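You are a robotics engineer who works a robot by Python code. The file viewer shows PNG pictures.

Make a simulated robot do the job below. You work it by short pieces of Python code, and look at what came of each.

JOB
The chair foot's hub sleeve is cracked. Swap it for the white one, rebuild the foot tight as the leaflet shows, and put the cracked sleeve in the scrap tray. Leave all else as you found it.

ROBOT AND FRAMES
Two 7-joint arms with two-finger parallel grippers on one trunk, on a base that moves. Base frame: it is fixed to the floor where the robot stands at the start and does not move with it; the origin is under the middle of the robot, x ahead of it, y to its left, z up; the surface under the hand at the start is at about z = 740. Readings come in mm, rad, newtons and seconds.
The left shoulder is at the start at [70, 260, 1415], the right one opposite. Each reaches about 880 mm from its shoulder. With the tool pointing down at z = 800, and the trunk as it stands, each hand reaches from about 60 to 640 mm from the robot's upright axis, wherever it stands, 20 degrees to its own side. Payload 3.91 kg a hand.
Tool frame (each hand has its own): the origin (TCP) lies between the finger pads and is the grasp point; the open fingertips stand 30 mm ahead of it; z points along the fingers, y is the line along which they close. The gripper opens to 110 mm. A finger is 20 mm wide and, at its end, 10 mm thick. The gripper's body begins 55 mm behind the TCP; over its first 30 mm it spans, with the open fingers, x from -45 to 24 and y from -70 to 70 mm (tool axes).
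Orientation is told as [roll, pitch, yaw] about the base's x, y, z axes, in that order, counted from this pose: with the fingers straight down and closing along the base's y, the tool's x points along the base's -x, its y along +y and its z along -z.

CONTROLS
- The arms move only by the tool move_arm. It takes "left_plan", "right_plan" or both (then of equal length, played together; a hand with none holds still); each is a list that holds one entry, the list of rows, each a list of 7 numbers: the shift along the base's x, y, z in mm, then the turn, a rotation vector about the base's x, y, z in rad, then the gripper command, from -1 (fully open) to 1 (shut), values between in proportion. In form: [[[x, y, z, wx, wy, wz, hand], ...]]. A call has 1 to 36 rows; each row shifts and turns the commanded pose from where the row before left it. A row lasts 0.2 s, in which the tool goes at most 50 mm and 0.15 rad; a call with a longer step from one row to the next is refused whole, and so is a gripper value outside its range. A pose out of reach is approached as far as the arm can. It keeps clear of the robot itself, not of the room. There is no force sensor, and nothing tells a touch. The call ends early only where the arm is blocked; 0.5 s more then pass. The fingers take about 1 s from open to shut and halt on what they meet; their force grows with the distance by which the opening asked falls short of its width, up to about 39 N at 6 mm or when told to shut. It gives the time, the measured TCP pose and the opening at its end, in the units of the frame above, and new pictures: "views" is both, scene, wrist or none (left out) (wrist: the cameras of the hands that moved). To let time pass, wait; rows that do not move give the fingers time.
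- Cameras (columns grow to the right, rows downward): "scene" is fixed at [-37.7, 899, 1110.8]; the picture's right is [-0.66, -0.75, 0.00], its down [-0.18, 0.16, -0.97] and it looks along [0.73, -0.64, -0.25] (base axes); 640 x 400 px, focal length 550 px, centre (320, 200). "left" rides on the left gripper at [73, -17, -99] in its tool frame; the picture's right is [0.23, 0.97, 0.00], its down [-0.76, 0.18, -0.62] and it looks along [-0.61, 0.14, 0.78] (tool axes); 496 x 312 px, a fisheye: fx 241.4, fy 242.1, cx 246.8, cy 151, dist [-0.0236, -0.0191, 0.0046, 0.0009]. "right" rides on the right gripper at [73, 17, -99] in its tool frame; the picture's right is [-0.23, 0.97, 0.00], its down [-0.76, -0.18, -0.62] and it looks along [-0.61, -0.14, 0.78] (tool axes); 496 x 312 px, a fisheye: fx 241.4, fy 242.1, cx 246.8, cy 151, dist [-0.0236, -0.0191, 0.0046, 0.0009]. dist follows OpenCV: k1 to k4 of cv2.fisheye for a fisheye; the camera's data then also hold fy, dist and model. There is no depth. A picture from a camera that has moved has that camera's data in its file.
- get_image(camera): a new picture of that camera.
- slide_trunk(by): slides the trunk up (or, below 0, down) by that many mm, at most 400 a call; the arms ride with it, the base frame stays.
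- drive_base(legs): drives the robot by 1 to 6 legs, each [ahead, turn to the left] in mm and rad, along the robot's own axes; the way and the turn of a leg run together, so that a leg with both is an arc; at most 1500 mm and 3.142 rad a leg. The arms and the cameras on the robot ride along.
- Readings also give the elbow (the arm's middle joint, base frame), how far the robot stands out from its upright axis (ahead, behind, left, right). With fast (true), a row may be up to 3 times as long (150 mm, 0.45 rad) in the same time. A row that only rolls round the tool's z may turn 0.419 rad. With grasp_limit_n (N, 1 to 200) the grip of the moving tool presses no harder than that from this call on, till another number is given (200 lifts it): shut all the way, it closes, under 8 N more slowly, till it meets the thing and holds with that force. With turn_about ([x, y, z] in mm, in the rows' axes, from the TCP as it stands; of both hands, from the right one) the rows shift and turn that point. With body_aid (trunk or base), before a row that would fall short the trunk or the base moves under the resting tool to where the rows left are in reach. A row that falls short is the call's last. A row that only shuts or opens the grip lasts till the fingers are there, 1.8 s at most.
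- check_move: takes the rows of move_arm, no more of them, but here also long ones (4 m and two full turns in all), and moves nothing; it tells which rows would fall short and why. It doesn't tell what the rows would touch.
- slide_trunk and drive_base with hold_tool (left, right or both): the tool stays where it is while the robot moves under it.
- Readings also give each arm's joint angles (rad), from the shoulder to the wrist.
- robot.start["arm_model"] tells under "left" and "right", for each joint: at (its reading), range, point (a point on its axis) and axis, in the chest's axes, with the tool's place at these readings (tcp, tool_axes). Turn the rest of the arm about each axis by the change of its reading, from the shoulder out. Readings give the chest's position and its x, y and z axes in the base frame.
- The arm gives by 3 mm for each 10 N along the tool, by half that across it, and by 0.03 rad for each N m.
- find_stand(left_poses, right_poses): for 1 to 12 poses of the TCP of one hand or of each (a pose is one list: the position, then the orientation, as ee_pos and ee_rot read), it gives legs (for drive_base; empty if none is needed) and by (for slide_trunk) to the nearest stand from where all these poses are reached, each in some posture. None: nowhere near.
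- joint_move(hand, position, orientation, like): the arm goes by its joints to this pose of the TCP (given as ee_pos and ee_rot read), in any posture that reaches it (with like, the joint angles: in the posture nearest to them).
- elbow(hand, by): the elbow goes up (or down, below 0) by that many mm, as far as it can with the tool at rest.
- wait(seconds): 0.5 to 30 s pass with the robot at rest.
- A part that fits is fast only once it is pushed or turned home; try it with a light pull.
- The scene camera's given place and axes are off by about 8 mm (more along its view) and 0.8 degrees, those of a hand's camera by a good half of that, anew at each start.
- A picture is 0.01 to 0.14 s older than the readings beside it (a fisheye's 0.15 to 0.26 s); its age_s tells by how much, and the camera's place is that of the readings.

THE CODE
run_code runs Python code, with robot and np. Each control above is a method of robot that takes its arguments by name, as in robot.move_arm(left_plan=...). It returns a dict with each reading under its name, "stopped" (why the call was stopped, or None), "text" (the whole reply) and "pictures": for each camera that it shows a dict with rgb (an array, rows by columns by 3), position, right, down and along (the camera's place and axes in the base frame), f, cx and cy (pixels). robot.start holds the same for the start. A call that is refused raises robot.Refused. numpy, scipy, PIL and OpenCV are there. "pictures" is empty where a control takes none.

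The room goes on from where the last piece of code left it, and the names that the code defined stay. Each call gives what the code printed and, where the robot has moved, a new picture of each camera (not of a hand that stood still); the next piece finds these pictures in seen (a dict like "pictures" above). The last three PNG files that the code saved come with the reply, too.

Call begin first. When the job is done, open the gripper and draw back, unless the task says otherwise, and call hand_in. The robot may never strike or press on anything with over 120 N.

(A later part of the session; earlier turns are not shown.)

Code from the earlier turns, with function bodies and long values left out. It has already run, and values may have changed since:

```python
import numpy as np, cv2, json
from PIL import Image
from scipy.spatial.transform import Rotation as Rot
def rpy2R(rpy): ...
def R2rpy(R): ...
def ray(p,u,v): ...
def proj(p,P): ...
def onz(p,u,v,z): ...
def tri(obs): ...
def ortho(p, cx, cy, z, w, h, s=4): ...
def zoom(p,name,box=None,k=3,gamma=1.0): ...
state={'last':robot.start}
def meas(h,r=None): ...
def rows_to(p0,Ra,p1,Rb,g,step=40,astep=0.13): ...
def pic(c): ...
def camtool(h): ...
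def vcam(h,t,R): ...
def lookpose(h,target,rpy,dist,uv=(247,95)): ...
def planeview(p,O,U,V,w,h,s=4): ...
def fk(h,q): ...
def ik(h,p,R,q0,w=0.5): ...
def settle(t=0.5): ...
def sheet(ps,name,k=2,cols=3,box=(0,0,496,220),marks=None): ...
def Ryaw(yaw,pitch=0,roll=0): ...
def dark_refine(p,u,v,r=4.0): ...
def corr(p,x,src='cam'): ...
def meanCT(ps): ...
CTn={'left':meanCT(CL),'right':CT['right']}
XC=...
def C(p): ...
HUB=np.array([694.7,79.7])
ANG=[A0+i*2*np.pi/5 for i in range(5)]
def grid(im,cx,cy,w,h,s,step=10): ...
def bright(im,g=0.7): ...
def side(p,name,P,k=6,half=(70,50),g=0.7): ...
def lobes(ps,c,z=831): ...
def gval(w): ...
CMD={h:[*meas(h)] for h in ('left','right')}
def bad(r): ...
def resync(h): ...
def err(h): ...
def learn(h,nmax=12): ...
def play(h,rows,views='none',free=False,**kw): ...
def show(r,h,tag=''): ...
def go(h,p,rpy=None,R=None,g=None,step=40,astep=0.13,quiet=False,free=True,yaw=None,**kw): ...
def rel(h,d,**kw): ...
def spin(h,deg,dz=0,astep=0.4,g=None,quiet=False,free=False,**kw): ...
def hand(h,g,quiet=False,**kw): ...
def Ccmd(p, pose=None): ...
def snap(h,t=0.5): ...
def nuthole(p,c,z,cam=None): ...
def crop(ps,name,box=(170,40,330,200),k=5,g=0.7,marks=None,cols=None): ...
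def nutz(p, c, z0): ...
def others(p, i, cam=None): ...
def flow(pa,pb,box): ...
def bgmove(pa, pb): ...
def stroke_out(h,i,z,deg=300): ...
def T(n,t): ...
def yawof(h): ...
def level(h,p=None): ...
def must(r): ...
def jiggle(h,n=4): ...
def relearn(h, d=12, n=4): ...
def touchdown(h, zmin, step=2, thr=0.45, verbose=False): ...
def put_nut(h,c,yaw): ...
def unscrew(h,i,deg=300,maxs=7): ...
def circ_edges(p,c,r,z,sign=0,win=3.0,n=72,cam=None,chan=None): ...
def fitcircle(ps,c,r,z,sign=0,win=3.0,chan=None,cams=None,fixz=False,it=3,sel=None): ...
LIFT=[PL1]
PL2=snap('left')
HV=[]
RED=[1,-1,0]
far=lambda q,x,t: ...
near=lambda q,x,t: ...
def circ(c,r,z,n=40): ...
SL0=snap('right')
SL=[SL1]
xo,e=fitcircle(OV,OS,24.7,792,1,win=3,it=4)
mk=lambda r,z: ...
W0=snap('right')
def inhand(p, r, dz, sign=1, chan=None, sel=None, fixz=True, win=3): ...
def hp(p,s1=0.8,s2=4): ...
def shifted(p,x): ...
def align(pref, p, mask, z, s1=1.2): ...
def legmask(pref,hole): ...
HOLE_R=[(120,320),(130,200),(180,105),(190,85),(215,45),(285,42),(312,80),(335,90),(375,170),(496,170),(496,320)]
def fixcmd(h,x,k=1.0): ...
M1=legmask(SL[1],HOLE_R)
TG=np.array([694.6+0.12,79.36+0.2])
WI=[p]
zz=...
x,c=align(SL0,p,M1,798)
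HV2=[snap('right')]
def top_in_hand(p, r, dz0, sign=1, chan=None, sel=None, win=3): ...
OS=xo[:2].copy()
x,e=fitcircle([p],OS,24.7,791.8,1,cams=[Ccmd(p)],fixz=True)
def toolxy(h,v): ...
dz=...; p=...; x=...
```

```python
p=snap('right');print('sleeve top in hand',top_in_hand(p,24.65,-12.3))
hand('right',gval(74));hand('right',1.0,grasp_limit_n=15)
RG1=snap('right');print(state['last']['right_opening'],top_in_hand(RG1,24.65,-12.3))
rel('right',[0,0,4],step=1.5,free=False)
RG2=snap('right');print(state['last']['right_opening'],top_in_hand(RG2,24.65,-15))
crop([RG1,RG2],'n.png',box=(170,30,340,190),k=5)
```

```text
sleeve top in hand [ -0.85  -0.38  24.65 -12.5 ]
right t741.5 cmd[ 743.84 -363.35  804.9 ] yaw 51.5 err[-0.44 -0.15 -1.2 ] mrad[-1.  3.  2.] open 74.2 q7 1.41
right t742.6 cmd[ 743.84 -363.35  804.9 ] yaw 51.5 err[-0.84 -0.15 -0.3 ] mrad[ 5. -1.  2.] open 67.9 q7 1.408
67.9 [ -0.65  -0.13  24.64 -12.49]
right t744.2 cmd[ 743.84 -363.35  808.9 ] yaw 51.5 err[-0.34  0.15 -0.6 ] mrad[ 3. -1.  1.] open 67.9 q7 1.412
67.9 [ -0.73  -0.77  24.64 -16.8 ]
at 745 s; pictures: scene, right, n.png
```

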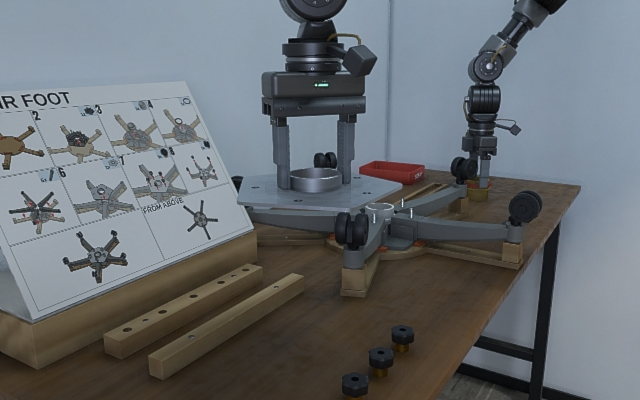

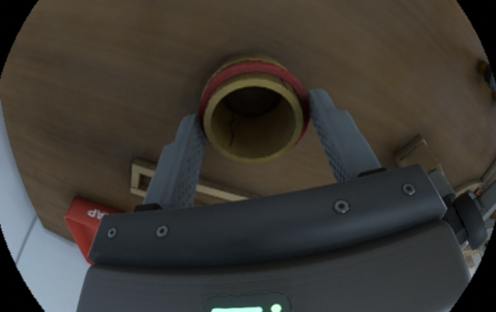

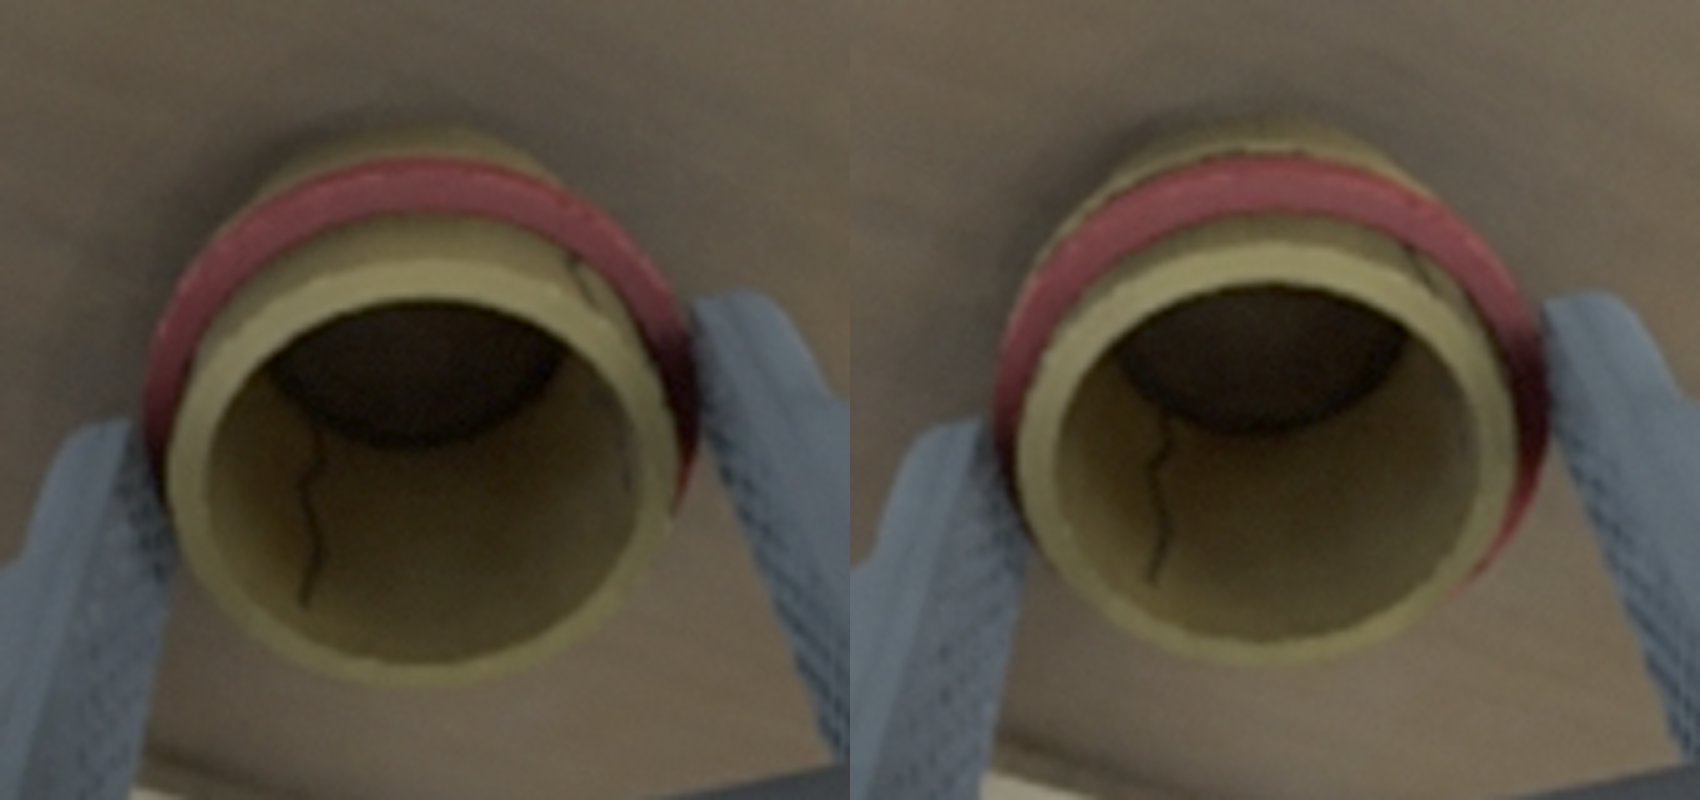

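```python
RG=[RG1,RG2]
for d in (6,6,6,12):
    rel('right',[0,0,d],step=2,free=False,quiet=True);p=snap('right');RG.append(p)
    print(state['last']['right_opening'],top_in_hand(p,24.65,-12.5-(CMD['right'][0][2]-804.9),chan=[0.2,1,-0.2]))
rel('right',[0,0,60],step=15,quiet=True)
rel('right',[-30,-90,0],step=20,quiet=True)
RG.append(snap('right'));p=RG[-1]
print('ring outer',inhand(p,34.6,-27,-1,chan=RED,win=2.5));print('ring inner',inhand(p,29.6,-27,1,chan=RED,win=2.5))
crop(RG[2:],'n.png',box=(170,30,340,190),k=3,cols=3)
```

```text
67.9 [ -0.57   0.47  24.65 -22.78]
67.9 [ -0.71   0.09  24.65 -30.07]
67.9 [ -1.01  -0.19  24.65 -35.29]
67.9 [  0.33  -0.89  24.62 -43.64]
ring outer (array([ -0.03,   0.27,  35.11, -27.  ]), 0.3559199783352906)
ring inner (array([ -1.7 ,   0.34,  28.03, -27.  ]), 0.3136986086139665)
at 754 s; pictures: scene, right, n.png
```

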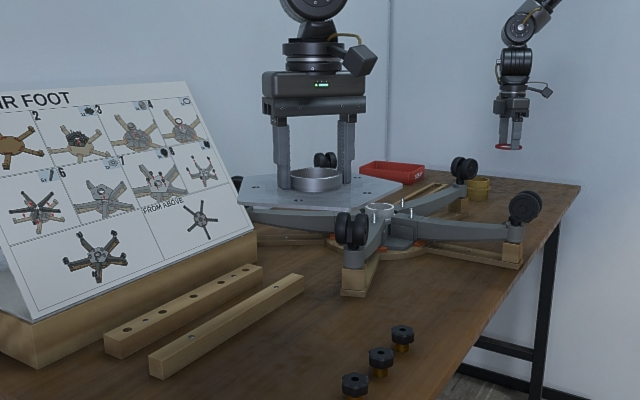

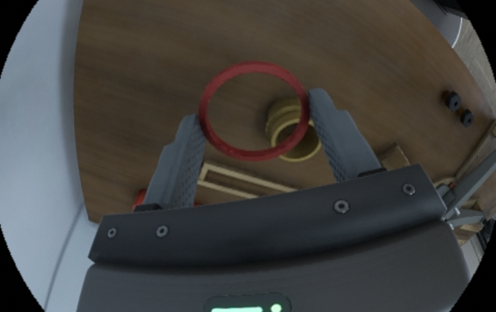

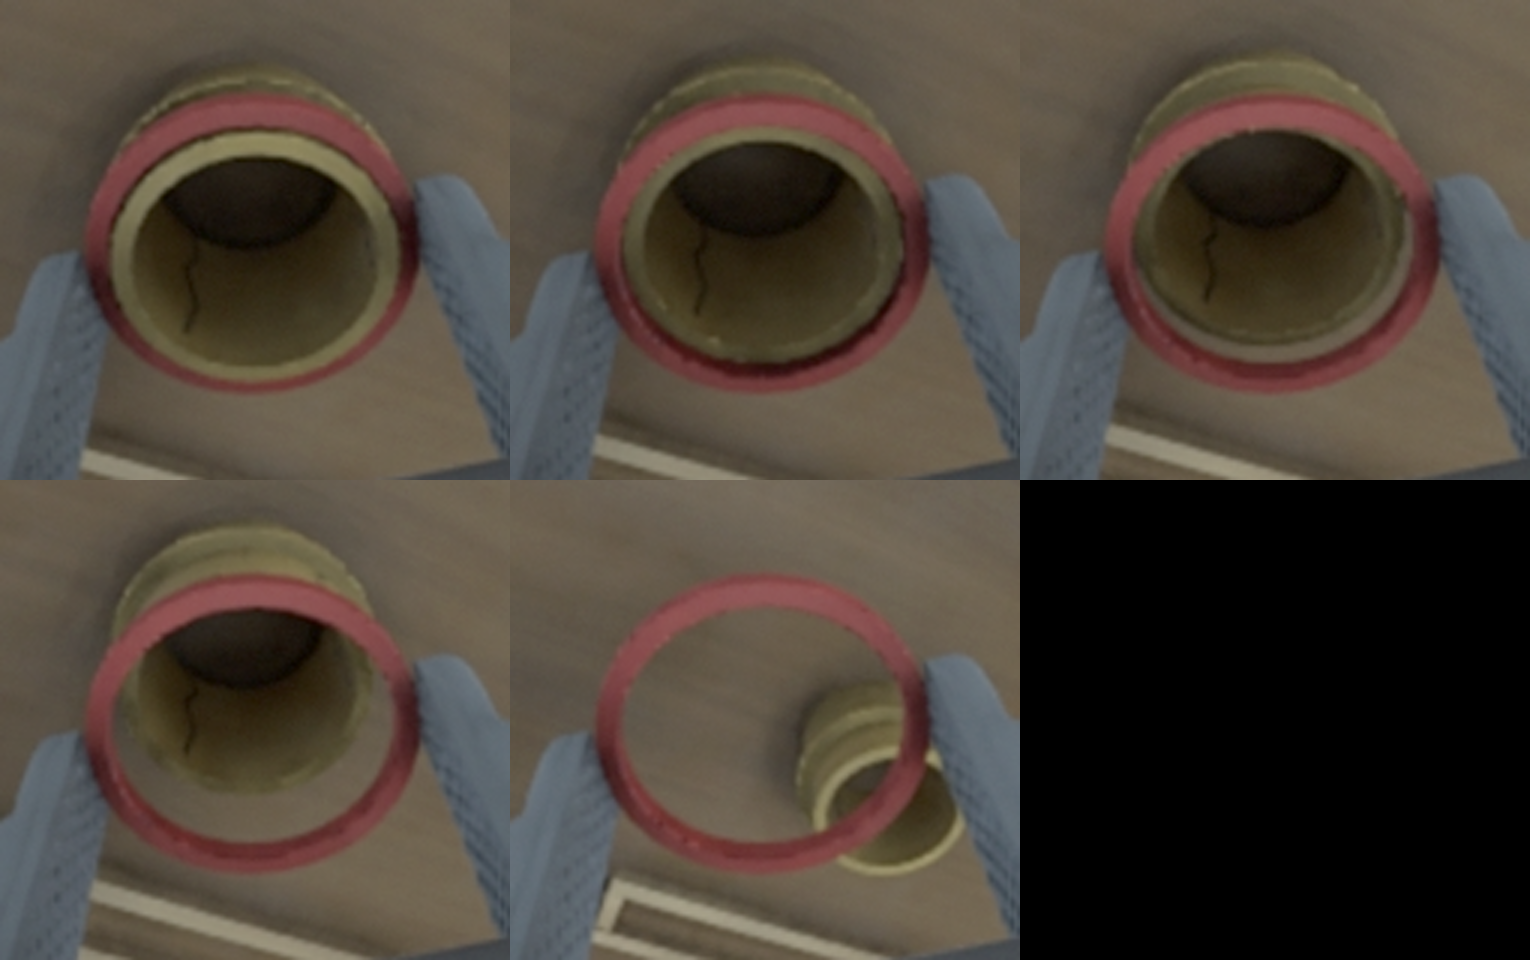

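```python
go('right',[*CMD['right'][0][:2],990],step=25,quiet=True);go('right',[*HUB,990],step=25,quiet=True,yaw=51.5)
go('right',[694.8,79.5,883],step=20,quiet=True,yaw=51.5);relearn('right');go('right',[694.8,79.5,868],step=8,quiet=True,yaw=51.5)
HOLE_R2=[(110,320),(120,200),(170,105),(190,85),(215,45),(285,42),(312,80),(345,90),(385,170),(496,170),(496,320)]
p=snap('right');x,c=align(SL[5],p,legmask(SL[5],HOLE_R2),798);x[:3]+=[0.41,0.17,-0.34];print(x,c);fixcmd('right',x)
go('right',[694.8,79.5,847.5],step=5,free=False,quiet=True)
selfar=lambda q,x,t:np.cos(t)>-0.45
p=snap('right');x,c=align(SL[4],p,legmask(SL[4],HOLE_R2),798);x[:3]+=[-0.16,-0.27,-0.11];print(x,c)
dz=811.2-(847.5+x[2])
print('sleeve top in hand',inhand(p,24.65,dz,sel=selfar,win=2.5),'ref',inhand(RG[4],24.65,-34.9,sel=selfar,win=2.5),inhand(RG[3],24.65,-28.8,sel=selfar,win=2.5))
crop([p,RG[4]],'n.png',box=(170,30,340,190),k=5)
```

```text
relearn [-1.02  0.02 -0.82] [ 2. -0.  3.]
[ 1.18 -0.25 -0.92 -0.06] 0.9573017802450169
[-0.38  0.17  0.26 -0.09] 0.9745188159639182
sleeve top in hand (array([ -1.1 ,  -0.76,  24.52, -36.56]), 0.1371916360347175) ref (array([ -1.02,  -0.16,  24.45, -34.9 ]), 0.13211879153885892) (array([ -1.38,   0.26,  24.41, -28.8 ]), 0.14434005553149065)
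at 770 s; pictures: scene, right, n.png
```

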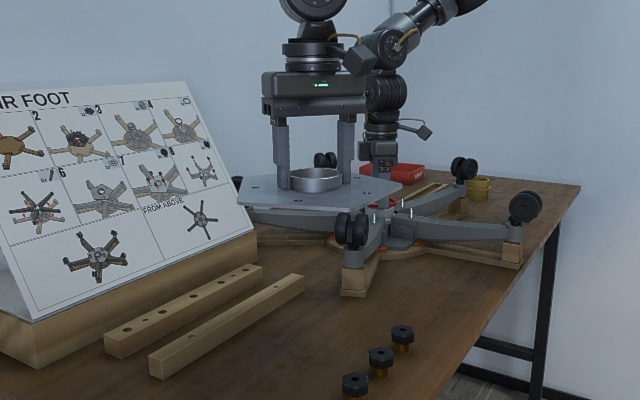

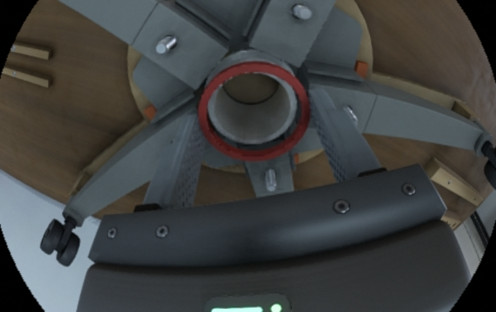

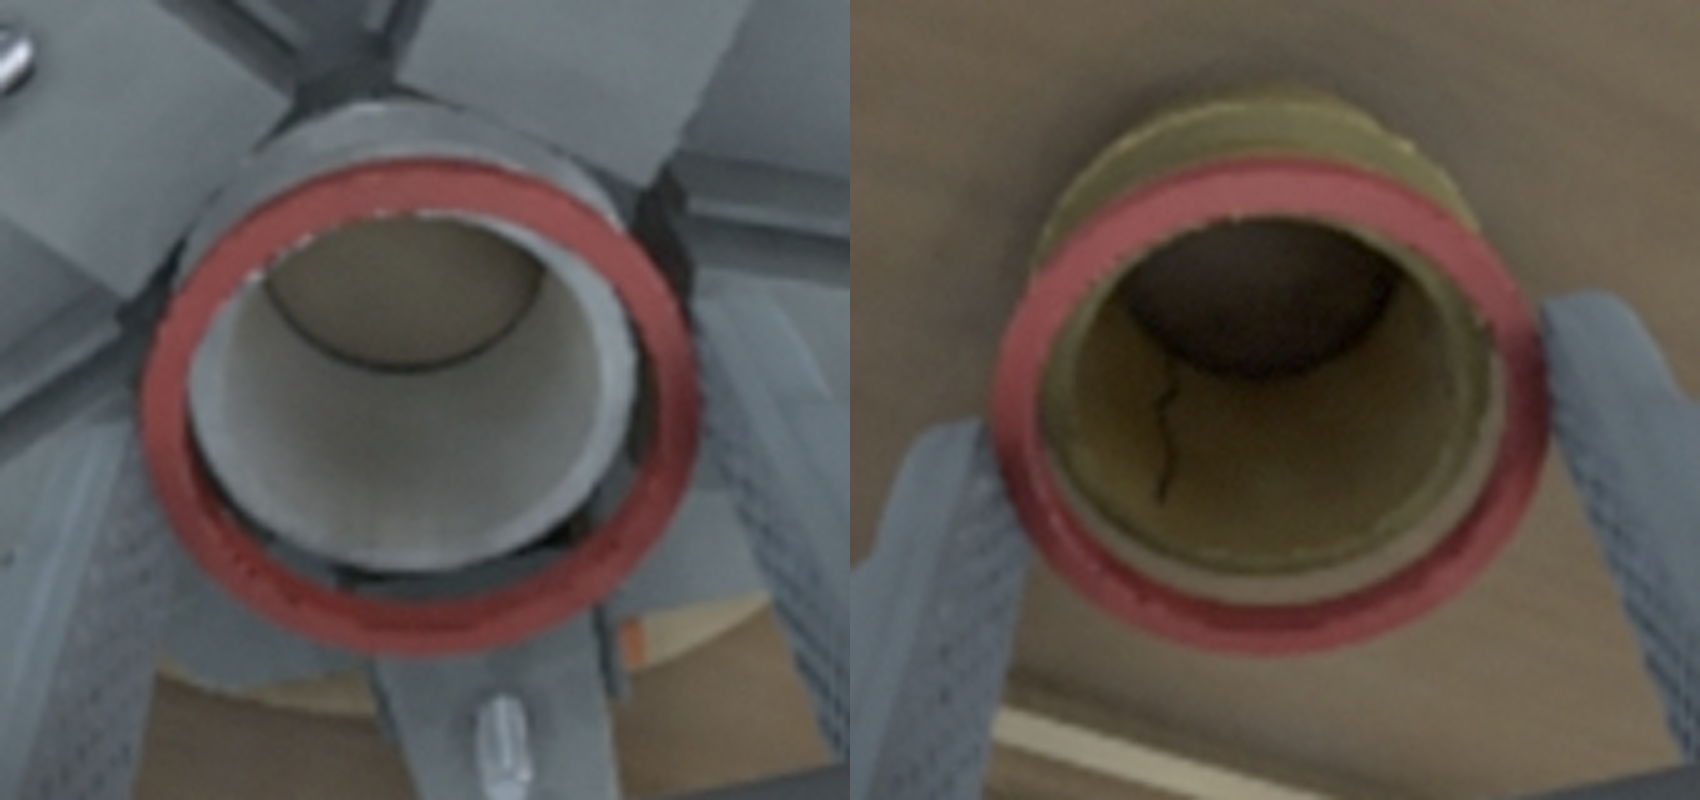

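```python
fixcmd('right',[0,0,x[2],0])
rel('right',np.r_[toolxy('right',[0,-0.7]),-2.5],step=2,free=False,quiet=True)
def ringstate(p):
    ref=SL[4] if p['cmd'][0][2]>843 else SL[3] if p['cmd'][0][2]>834 else SL[1]
    x,c=align(ref,p,legmask(ref,HOLE_R2),798);zt=p['cmd'][0][2]+x[2]
    s,e=inhand(p,24.65,811.2-zt,sel=selfar,win=2.5);ro,e2=inhand(p,34.6,-27,-1,chan=RED,win=2.5)
    print('true z',round(zt,2),'lag',x[2].round(2),'sleeve',s[:3],'ring',ro[:3],'open',p['open']);return s,x
p=snap('right');s,x=ringstate(p)
d=s[:2]-[-1.1,0.0]
if np.abs(d).max()>0.4:
    rel('right',np.r_[toolxy('right',d*0.8),0],free=False,quiet=True);p=snap('right');s,x=ringstate(p)
RI=[p]
for k in range(4):
    rel('right',[0,0,-2],step=1,free=False,quiet=True);p=snap('right');RI.append(p);s,x=ringstate(p)
    if x[2]>1.8: print('blocked');break
crop(RI[-3:],'n.png',box=(170,30,340,190),k=3)
```

```text
true z 845.06 lag -0.2 sleeve [-1.45  0.25 24.53] ring [ 0.12  0.07 34.95] open 67.9
true z 843.71 lag 0.45 sleeve [-1.75 -0.14 24.52] ring [ 0.19  0.06 34.97] open 67.9
true z 840.86 lag -0.4 sleeve [-1.47 -0.24 24.46] ring [ 0.2   0.09 34.94] open 67.9
true z 839.14 lag -0.13 sleeve [-1.09 -0.14 24.5 ] ring [ 0.14  0.09 34.98] open 67.9
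true z 837.82 lag 0.56 sleeve [-1.4  -0.26 24.57] ring [ 0.11  0.13 34.98] open 67.9
at 776 s; pictures: scene, right, n.png
```

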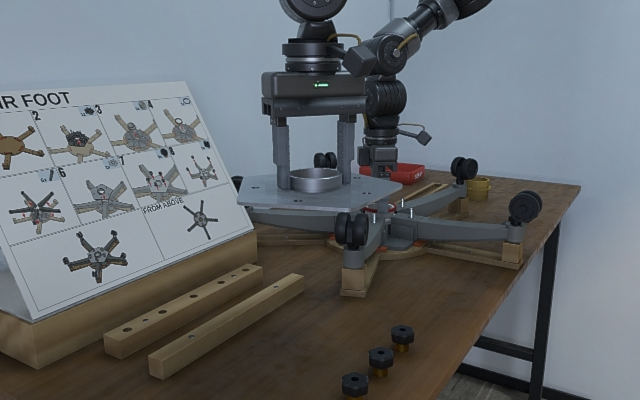

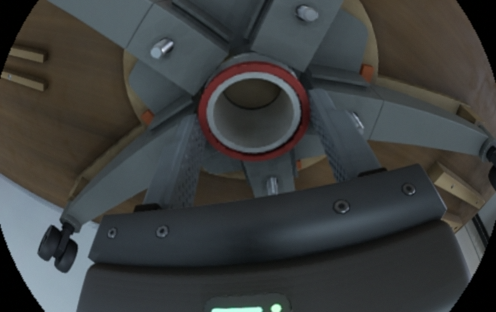

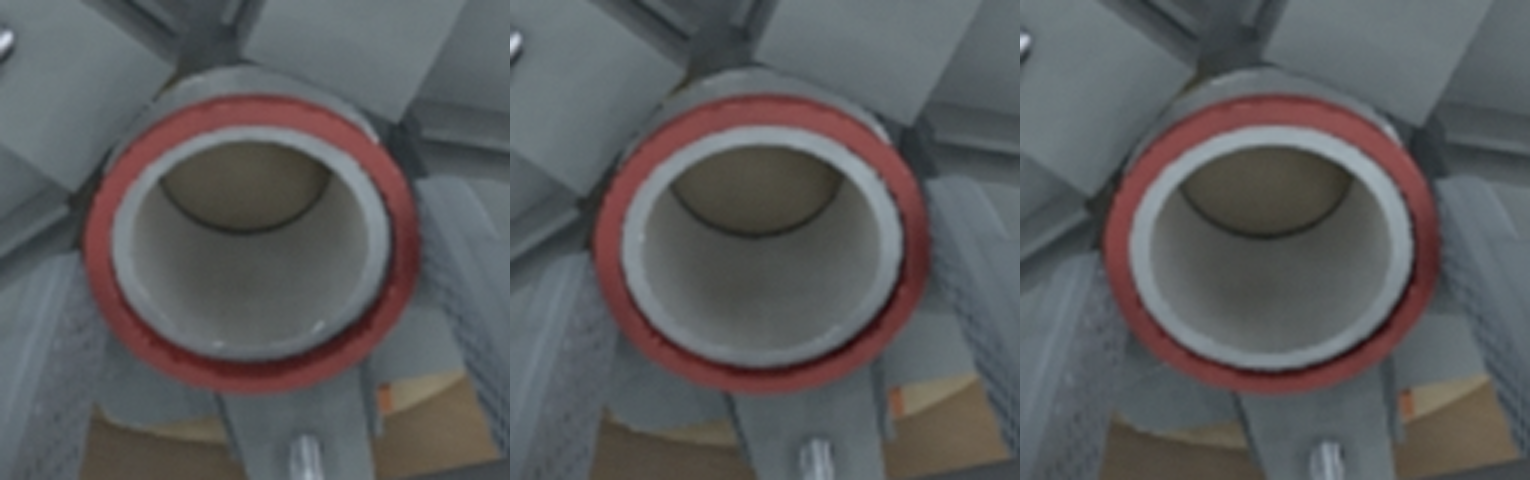

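```python
for zz in (833,830,828.7):
    go('right',[*CMD['right'][0][:2],zz],step=1.5,free=False,quiet=True);p=snap('right');s,x=ringstate(p)
    if x[2]>1.8: print('blocked');break
hand('right',gval(80));settle(0.5);RR=snap('right')
go('right',[*CMD['right'][0][:2],850],step=10,quiet=True)
go('right',[*HUB,890],yaw=45,step=15,g=-1.0,quiet=True);HV3=[snap('right')]
for k in range(3): spin('right',85,free=True,quiet=True);HV3.append(snap('right'))
spin('right',-255,free=True,quiet=True)
selr=lambda q,x,t:(q['position'][:2]-x[:2])@[np.cos(t),np.sin(t)]>-20
for nm,ps in (('before',HV),('now',HV3)):
    cs=[Ccmd(q) for q in ps]
    print(nm,'sleeve',fitcircle(ps,HUB,24.7,812,1,win=2.5,cams=cs)[0],'ring',fitcircle(ps,HUB,34.5,797,-1,win=2.5,cams=cs,chan=RED,sel=selr)[0])
crop(HV3,'n.png',box=(150,10,360,160),k=4,cols=2)
crop([SL0,RR],'n2.png',box=(150,20,360,180),k=4)
```

```text
true z 832.86 lag -0.14 sleeve [-0.94  0.38 24.58] ring [ 0.18  0.09 35.01] open 67.9
true z 829.77 lag -0.23 sleeve [-1.87  0.21 24.56] ring [ 0.3   0.06 35.04] open 67.9
true z 828.78 lag 0.08 sleeve [-1.25  0.44 24.56] ring [-0.24  0.17 34.77] open 67.9
right t779.9 cmd[695.35  79.06 828.7 ] yaw 51.5 err[-0.75  1.14  2.  ] mrad[-0.  0.  4.] open 80.2 q7 2.009
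before sleeve [694.32  79.07  24.71 811.48] ring [694.37  79.16  34.69 797.54]
now sleeve [694.82  77.96  24.61 811.07] ring [695.38  78.65  34.7  797.8 ]
at 791 s; pictures: scene, right, n.png, n2.png
```

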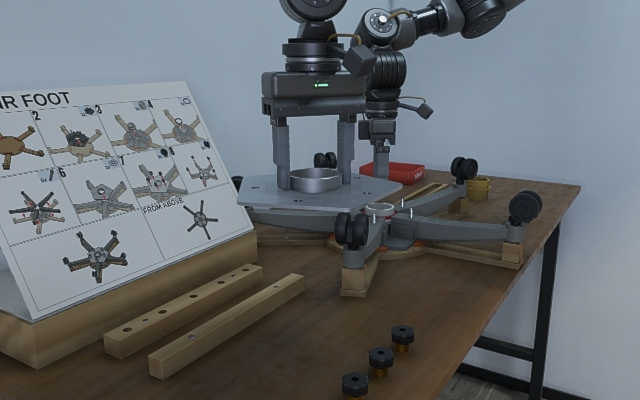

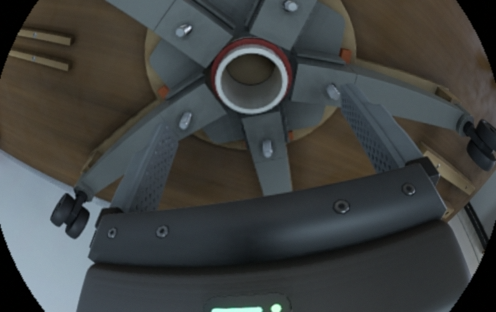

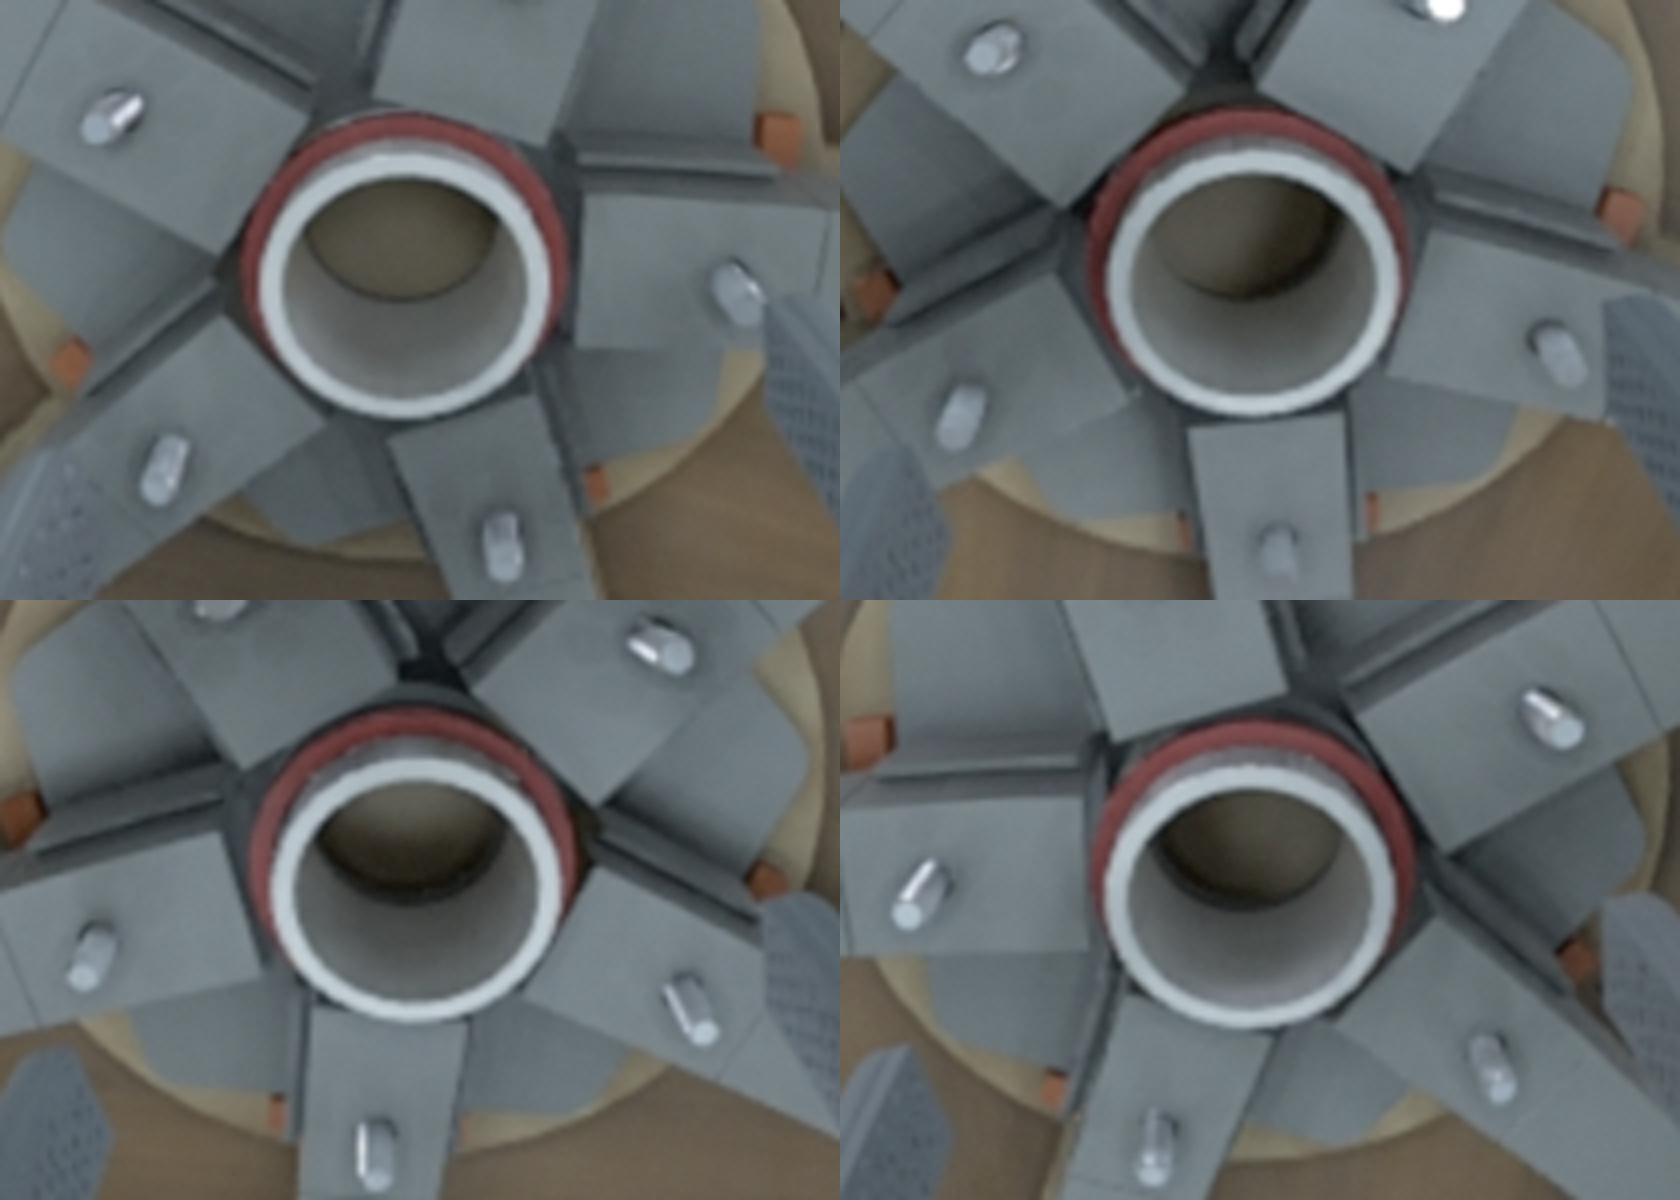

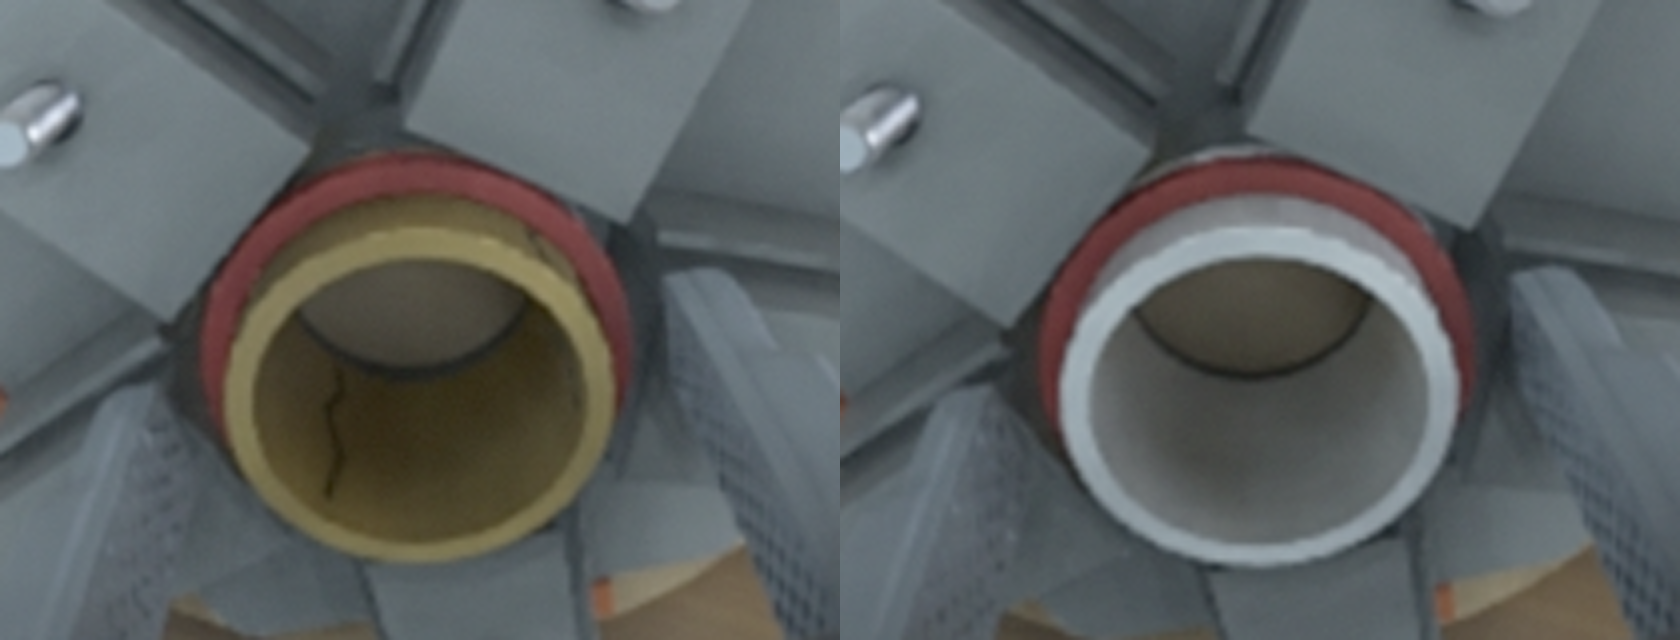

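```python
go('right',[*HUB,990],yaw=45,quiet=True);go('right',[620,-280,1000],yaw=45,quiet=True)
p=snap('left');print('plate slip px',flow(PL2,p,(180,2,210,26)),flow(PL2,p,(318,32,346,60)),'open',p['open'])
go('left',[695.74,78.72,990],step=25,quiet=True,yaw=-20.5)
go('left',[695.74,78.72,889],step=20,quiet=True);relearn('left');go('left',[695.74,78.72,872],step=8,yaw=-20.5)
def legmask2(pref,hole,r0=95,r1=215):
    q=Ccmd(pref);m=np.zeros((312,496),np.uint8)
    for a in ANG:
        e=np.array([np.cos(a),np.sin(a)]);n=np.array([-e[1],e[0]]);rs=np.linspace(r0,r1,6)
        pts=[HUB+r*e-24*n for r in rs]+[HUB+r*e+24*n for r in rs[::-1]]
        cv2.fillPoly(m,[np.round(proj(q,np.c_[pts,np.full(12,799)])).astype(np.int32)],1)
    m[:5]=0;cv2.fillPoly(m,[np.array(hole,np.int32)],0);return m
HOLE_L=[(50,320),(55,150),(118,148),(94,50),(100,32),(150,-10),(342,-10),(398,98),(394,118),(352,165),(360,192),(412,198),(420,320)]
ML=legmask2(LIFT[5],HOLE_L)
for k in range(1,6): print(k,align(LIFT[k-1],LIFT[k],legmask2(LIFT[k-1],HOLE_L),799))
p=snap('left');x,c=align(LIFT[5],p,ML,799);print(x,c)
pm=dict(LIFT[5]);pm['rgb']=(pm['rgb']*(0.5+0.5*ML[...,None])).astype(np.uint8)
crop([pm,p],'n.png',box=(0,0,496,240),k=2,cols=1)
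```

```text
plate slip px [-0.01 -0.02] [0.02 0.19] open 65.5
relearn [-0.31  0.19  0.93] [ 1.  2. -1.]
left t807.0 cmd[695.69  78.7  871.99] yaw -20.5 err[-0.39 -0.2  -0.09] mrad[1. 6. 1.] open 65.5 q7 2.049
1 (array([ 0.14,  0.3 , -1.1 ,  0.12]), 0.9928345446639589)
2 (array([ 0.78,  0.06, -0.07, -0.12]), 0.9832986448972609)
3 (array([ 0.38,  0.33, -0.48,  0.11]), 0.9830514439443144)
4 (array([ 0.22,  0.25, -1.65,  0.05]), 0.9807083199583)
5 (array([ 0.7 ,  0.06, -0.47, -0.  ]), 0.9798881373919928)
[ 1.54  0.67 -2.84  0.1 ] 0.9173222992900919
at 808 s; pictures: scene, right, left, n.png
```

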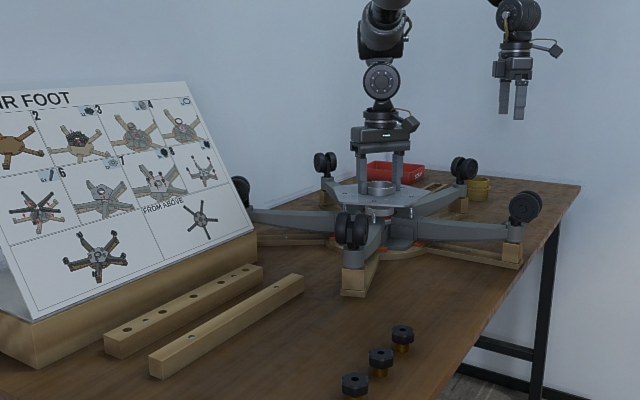

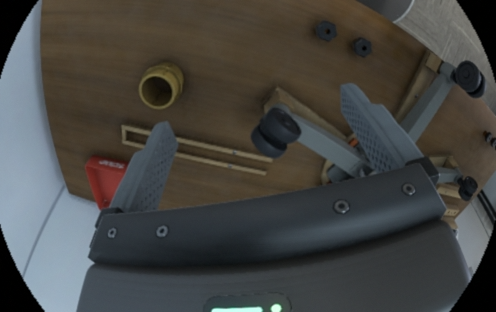

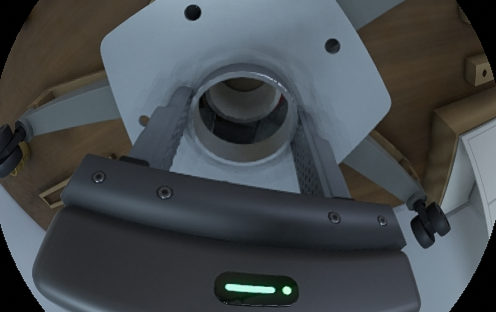

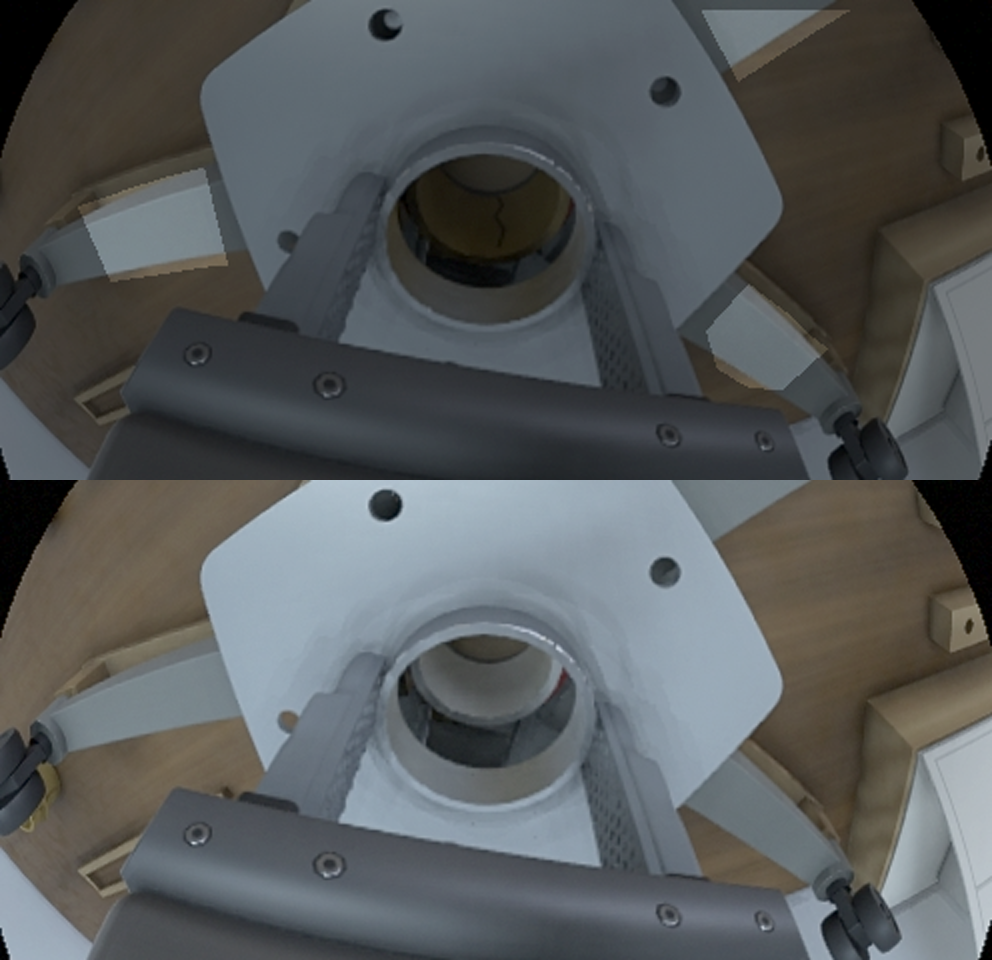

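```python
go('left',[695.74,78.72,860],step=4,free=False,quiet=True)
for it in range(4):
    p=snap('left');x,c=align(LIFT[5],p,ML,799);print(x,c,err('left'))
    fixcmd('left',x)
    d=np.array([695.74,78.72,859])-CMD['left'][0];dy=-20.5-yawof('left')
    if np.abs(d[:2]).max()<0.4 and abs(d[2])<1 and abs(dy)<0.2: break
    rel('left',d,free=False,quiet=True,yaw=-20.5)
crop([LIFT[5],p],'n.png',box=(120,0,360,175),k=4)
```

```text
[-0.5  -0.31 -0.64  0.  ] 0.9928864012552888 (array([ 0.06,  0.38, -0.5 ]), array([0., 0., 0.]))
[ 0.47  0.41  0.13 -0.01] 0.9929316325667104 (array([ 0.66, -1.22, -0.3 ]), array([-0.  ,  0.01, -0.  ]))
[-0.03 -0.48 -0.12  0.  ] 0.9925065180472136 (array([-0.04, -0.32, -1.1 ]), array([-0.  ,  0.01, -0.  ]))
[-0.49  0.1  -0.14 -0.  ] 0.9930083760074235 (array([ 0.76, -0.72, -0.7 ]), array([-0.  ,  0.01, -0.  ]))
at 812 s; pictures: scene, left, n.png
```

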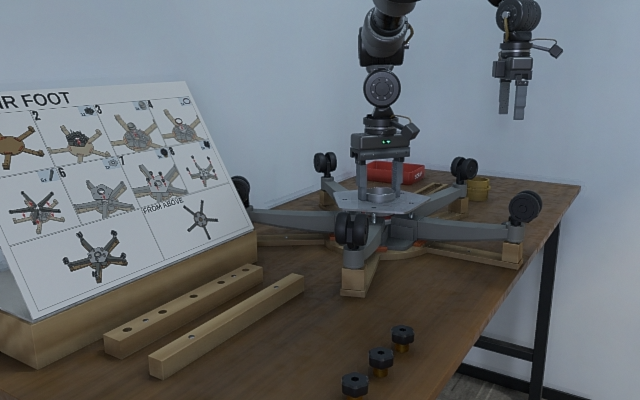

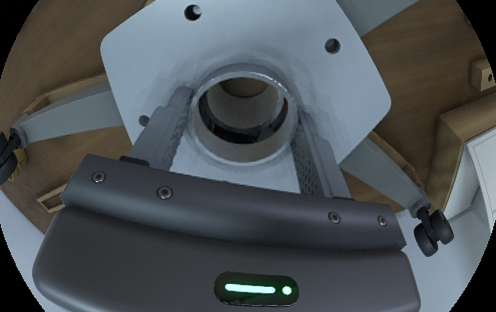

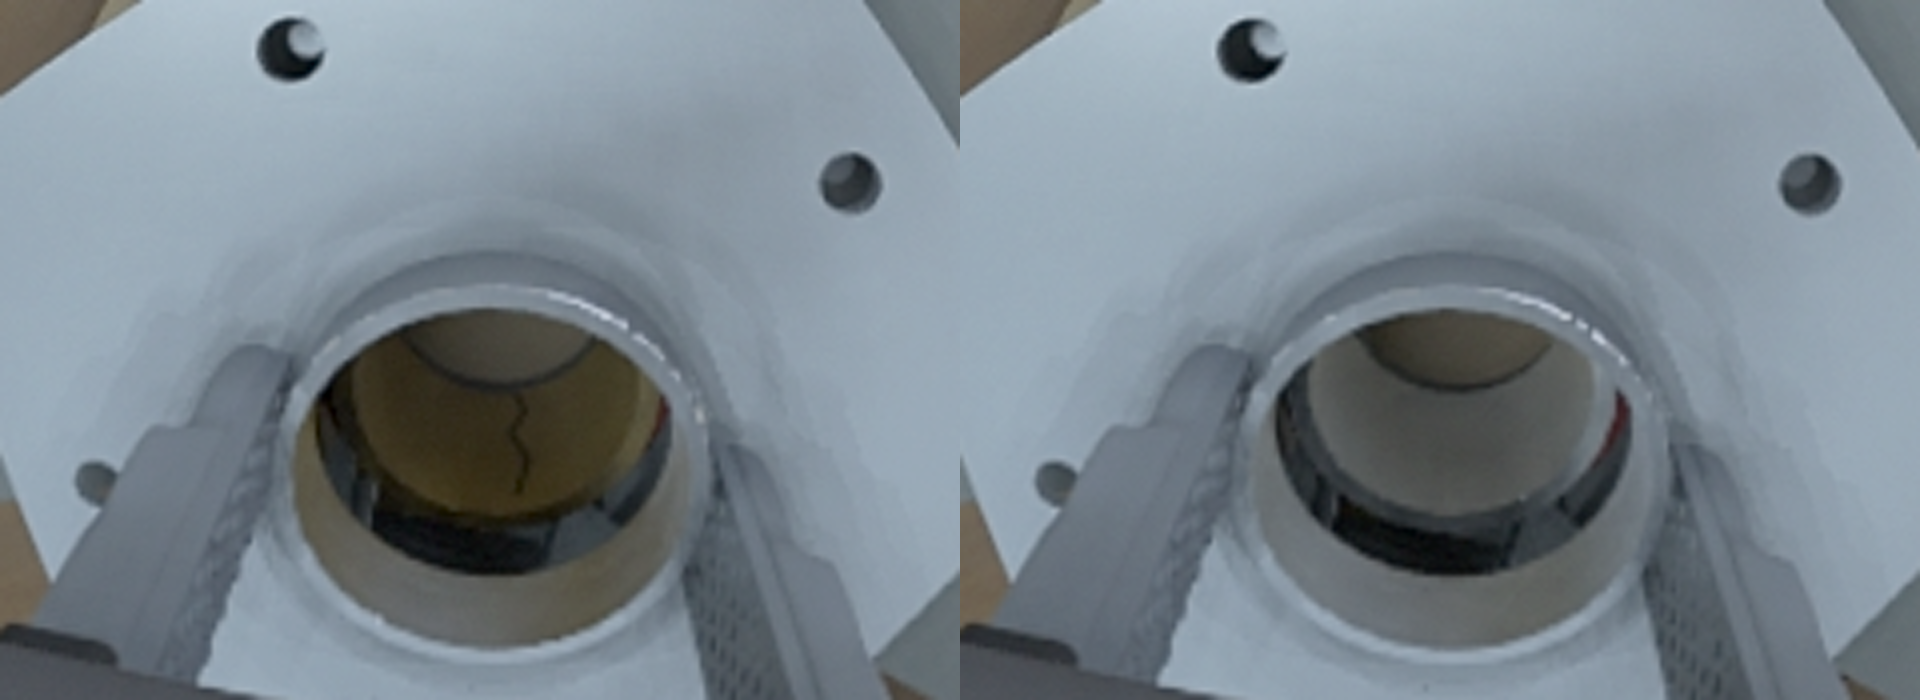

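```python
PD=[]
for zz,k in ((855.5,4),(853,4),(850,3),(847,3),(844.5,2),(842,2),(838,1),(835,0),(832.5,0)):
    go('left',[695.74,78.72,zz],step=1.5,free=False,quiet=True);p=snap('left');PD.append(p)
    x,c=align(LIFT[k],p,legmask2(LIFT[k],HOLE_L),799);print(zz,x,round(c,2),err('left')[0],'slip',flow(PL2,p,(96,30,112,70)))
    if x[2]>2.0: print('stopped following');break
crop([LIFT[0],PD[-1]],'n.png',box=(120,0,360,175),k=4)
```

```text
855.5 [ 0.72 -0.12  0.06 -0.01] 0.99 [ 0.86 -0.12 -0.5 ] slip [0.07 0.11]
853 [ 1.11 -0.1   0.33 -0.02] 0.99 [ 0.36 -0.42  0.  ] slip [0.06 0.13]
850 [-0.03  0.66 -0.44 -0.26] 0.99 [ 0.66 -0.32  0.2 ] slip [0.08 0.18]
847 [-0.1   0.36 -0.45 -0.13] 0.99 [-0.14  0.48 -0.6 ] slip [0.07 0.15]
844.5 [0.11 0.59 1.73 0.06] 0.97 [-0.04  0.58  1.7 ] slip [0.09 0.16]
842 [0.33 0.42 3.54 0.16] 0.95 [0.66 0.28 3.  ] slip [-0.67 -0.05]
stopped following
at 819 s; pictures: scene, left, n.png
```

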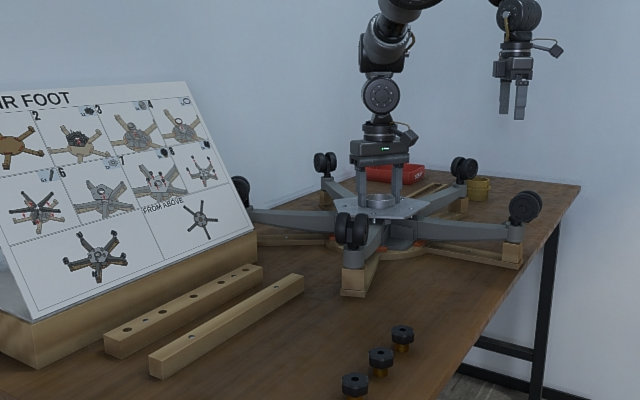

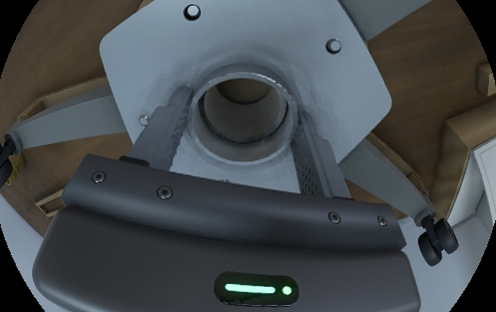

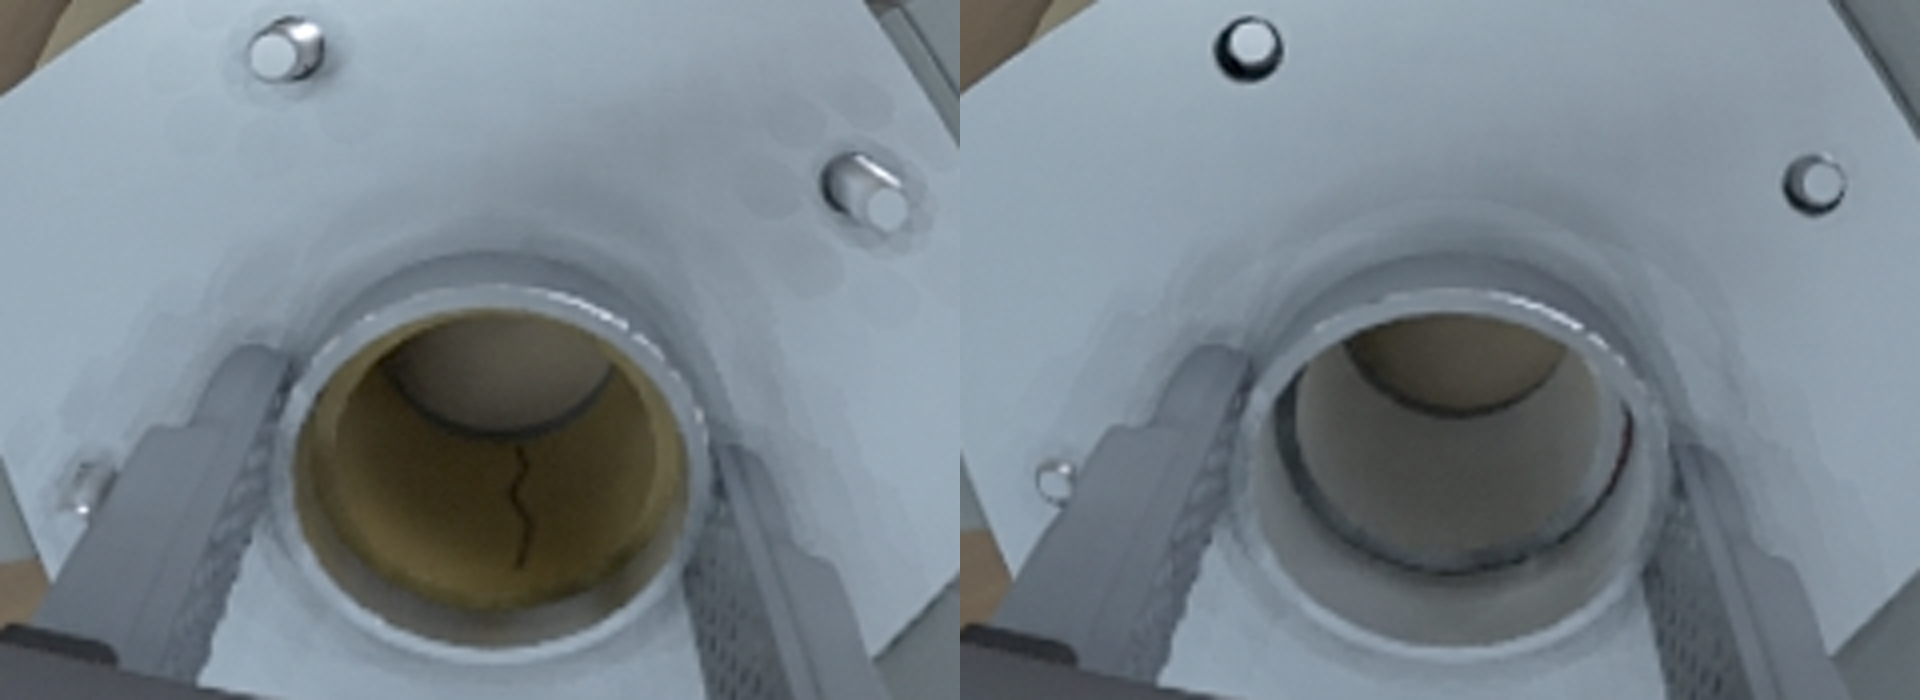

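```python
go('left',[695.74,78.72,847.5],step=2,free=False)
p=snap('left');x,c=align(LIFT[3],p,legmask2(LIFT[3],HOLE_L),799);print(x,c)
print('collar top',top_in_hand(LIFT[0],29.7,-16),top_in_hand(p,29.7,-16))
def tview(p,dz,w=80,s=10,g=0.6):
    q=Ccmd(p,(np.zeros(3),rpy2R([0,0,0])));return bright(ortho(q,0,0,dz,w,w,s),g)
ims=[]
for q,dz in ((LIFT[3],-36),(p,-36.2)):
    im=tview(q,dz)
    for r in (24.7,29):
        for t in np.linspace(0,2*np.pi,36,endpoint=False): cv2.circle(im,(int(400+r*10*np.cos(t)),int(400+r*10*np.sin(t))),1,(255,0,0),-1)
    ims.append(im)
Image.fromarray(np.hstack(ims)).save('o1.png')
```

```text
left t820.3 cmd[695.74  78.72 847.5 ] yaw -20.5 err[-0.04  0.28 -1.2 ] mrad[ 1.  3. -2.] open 65.5 q7 1.979
[ 0.07  0.28 -0.5  -0.12] 0.9932713755485124
collar top [  0.29   0.07  29.7  -15.96] [  1.35   0.17  29.68 -17.28]
at 821 s; pictures: scene, o1.png
```

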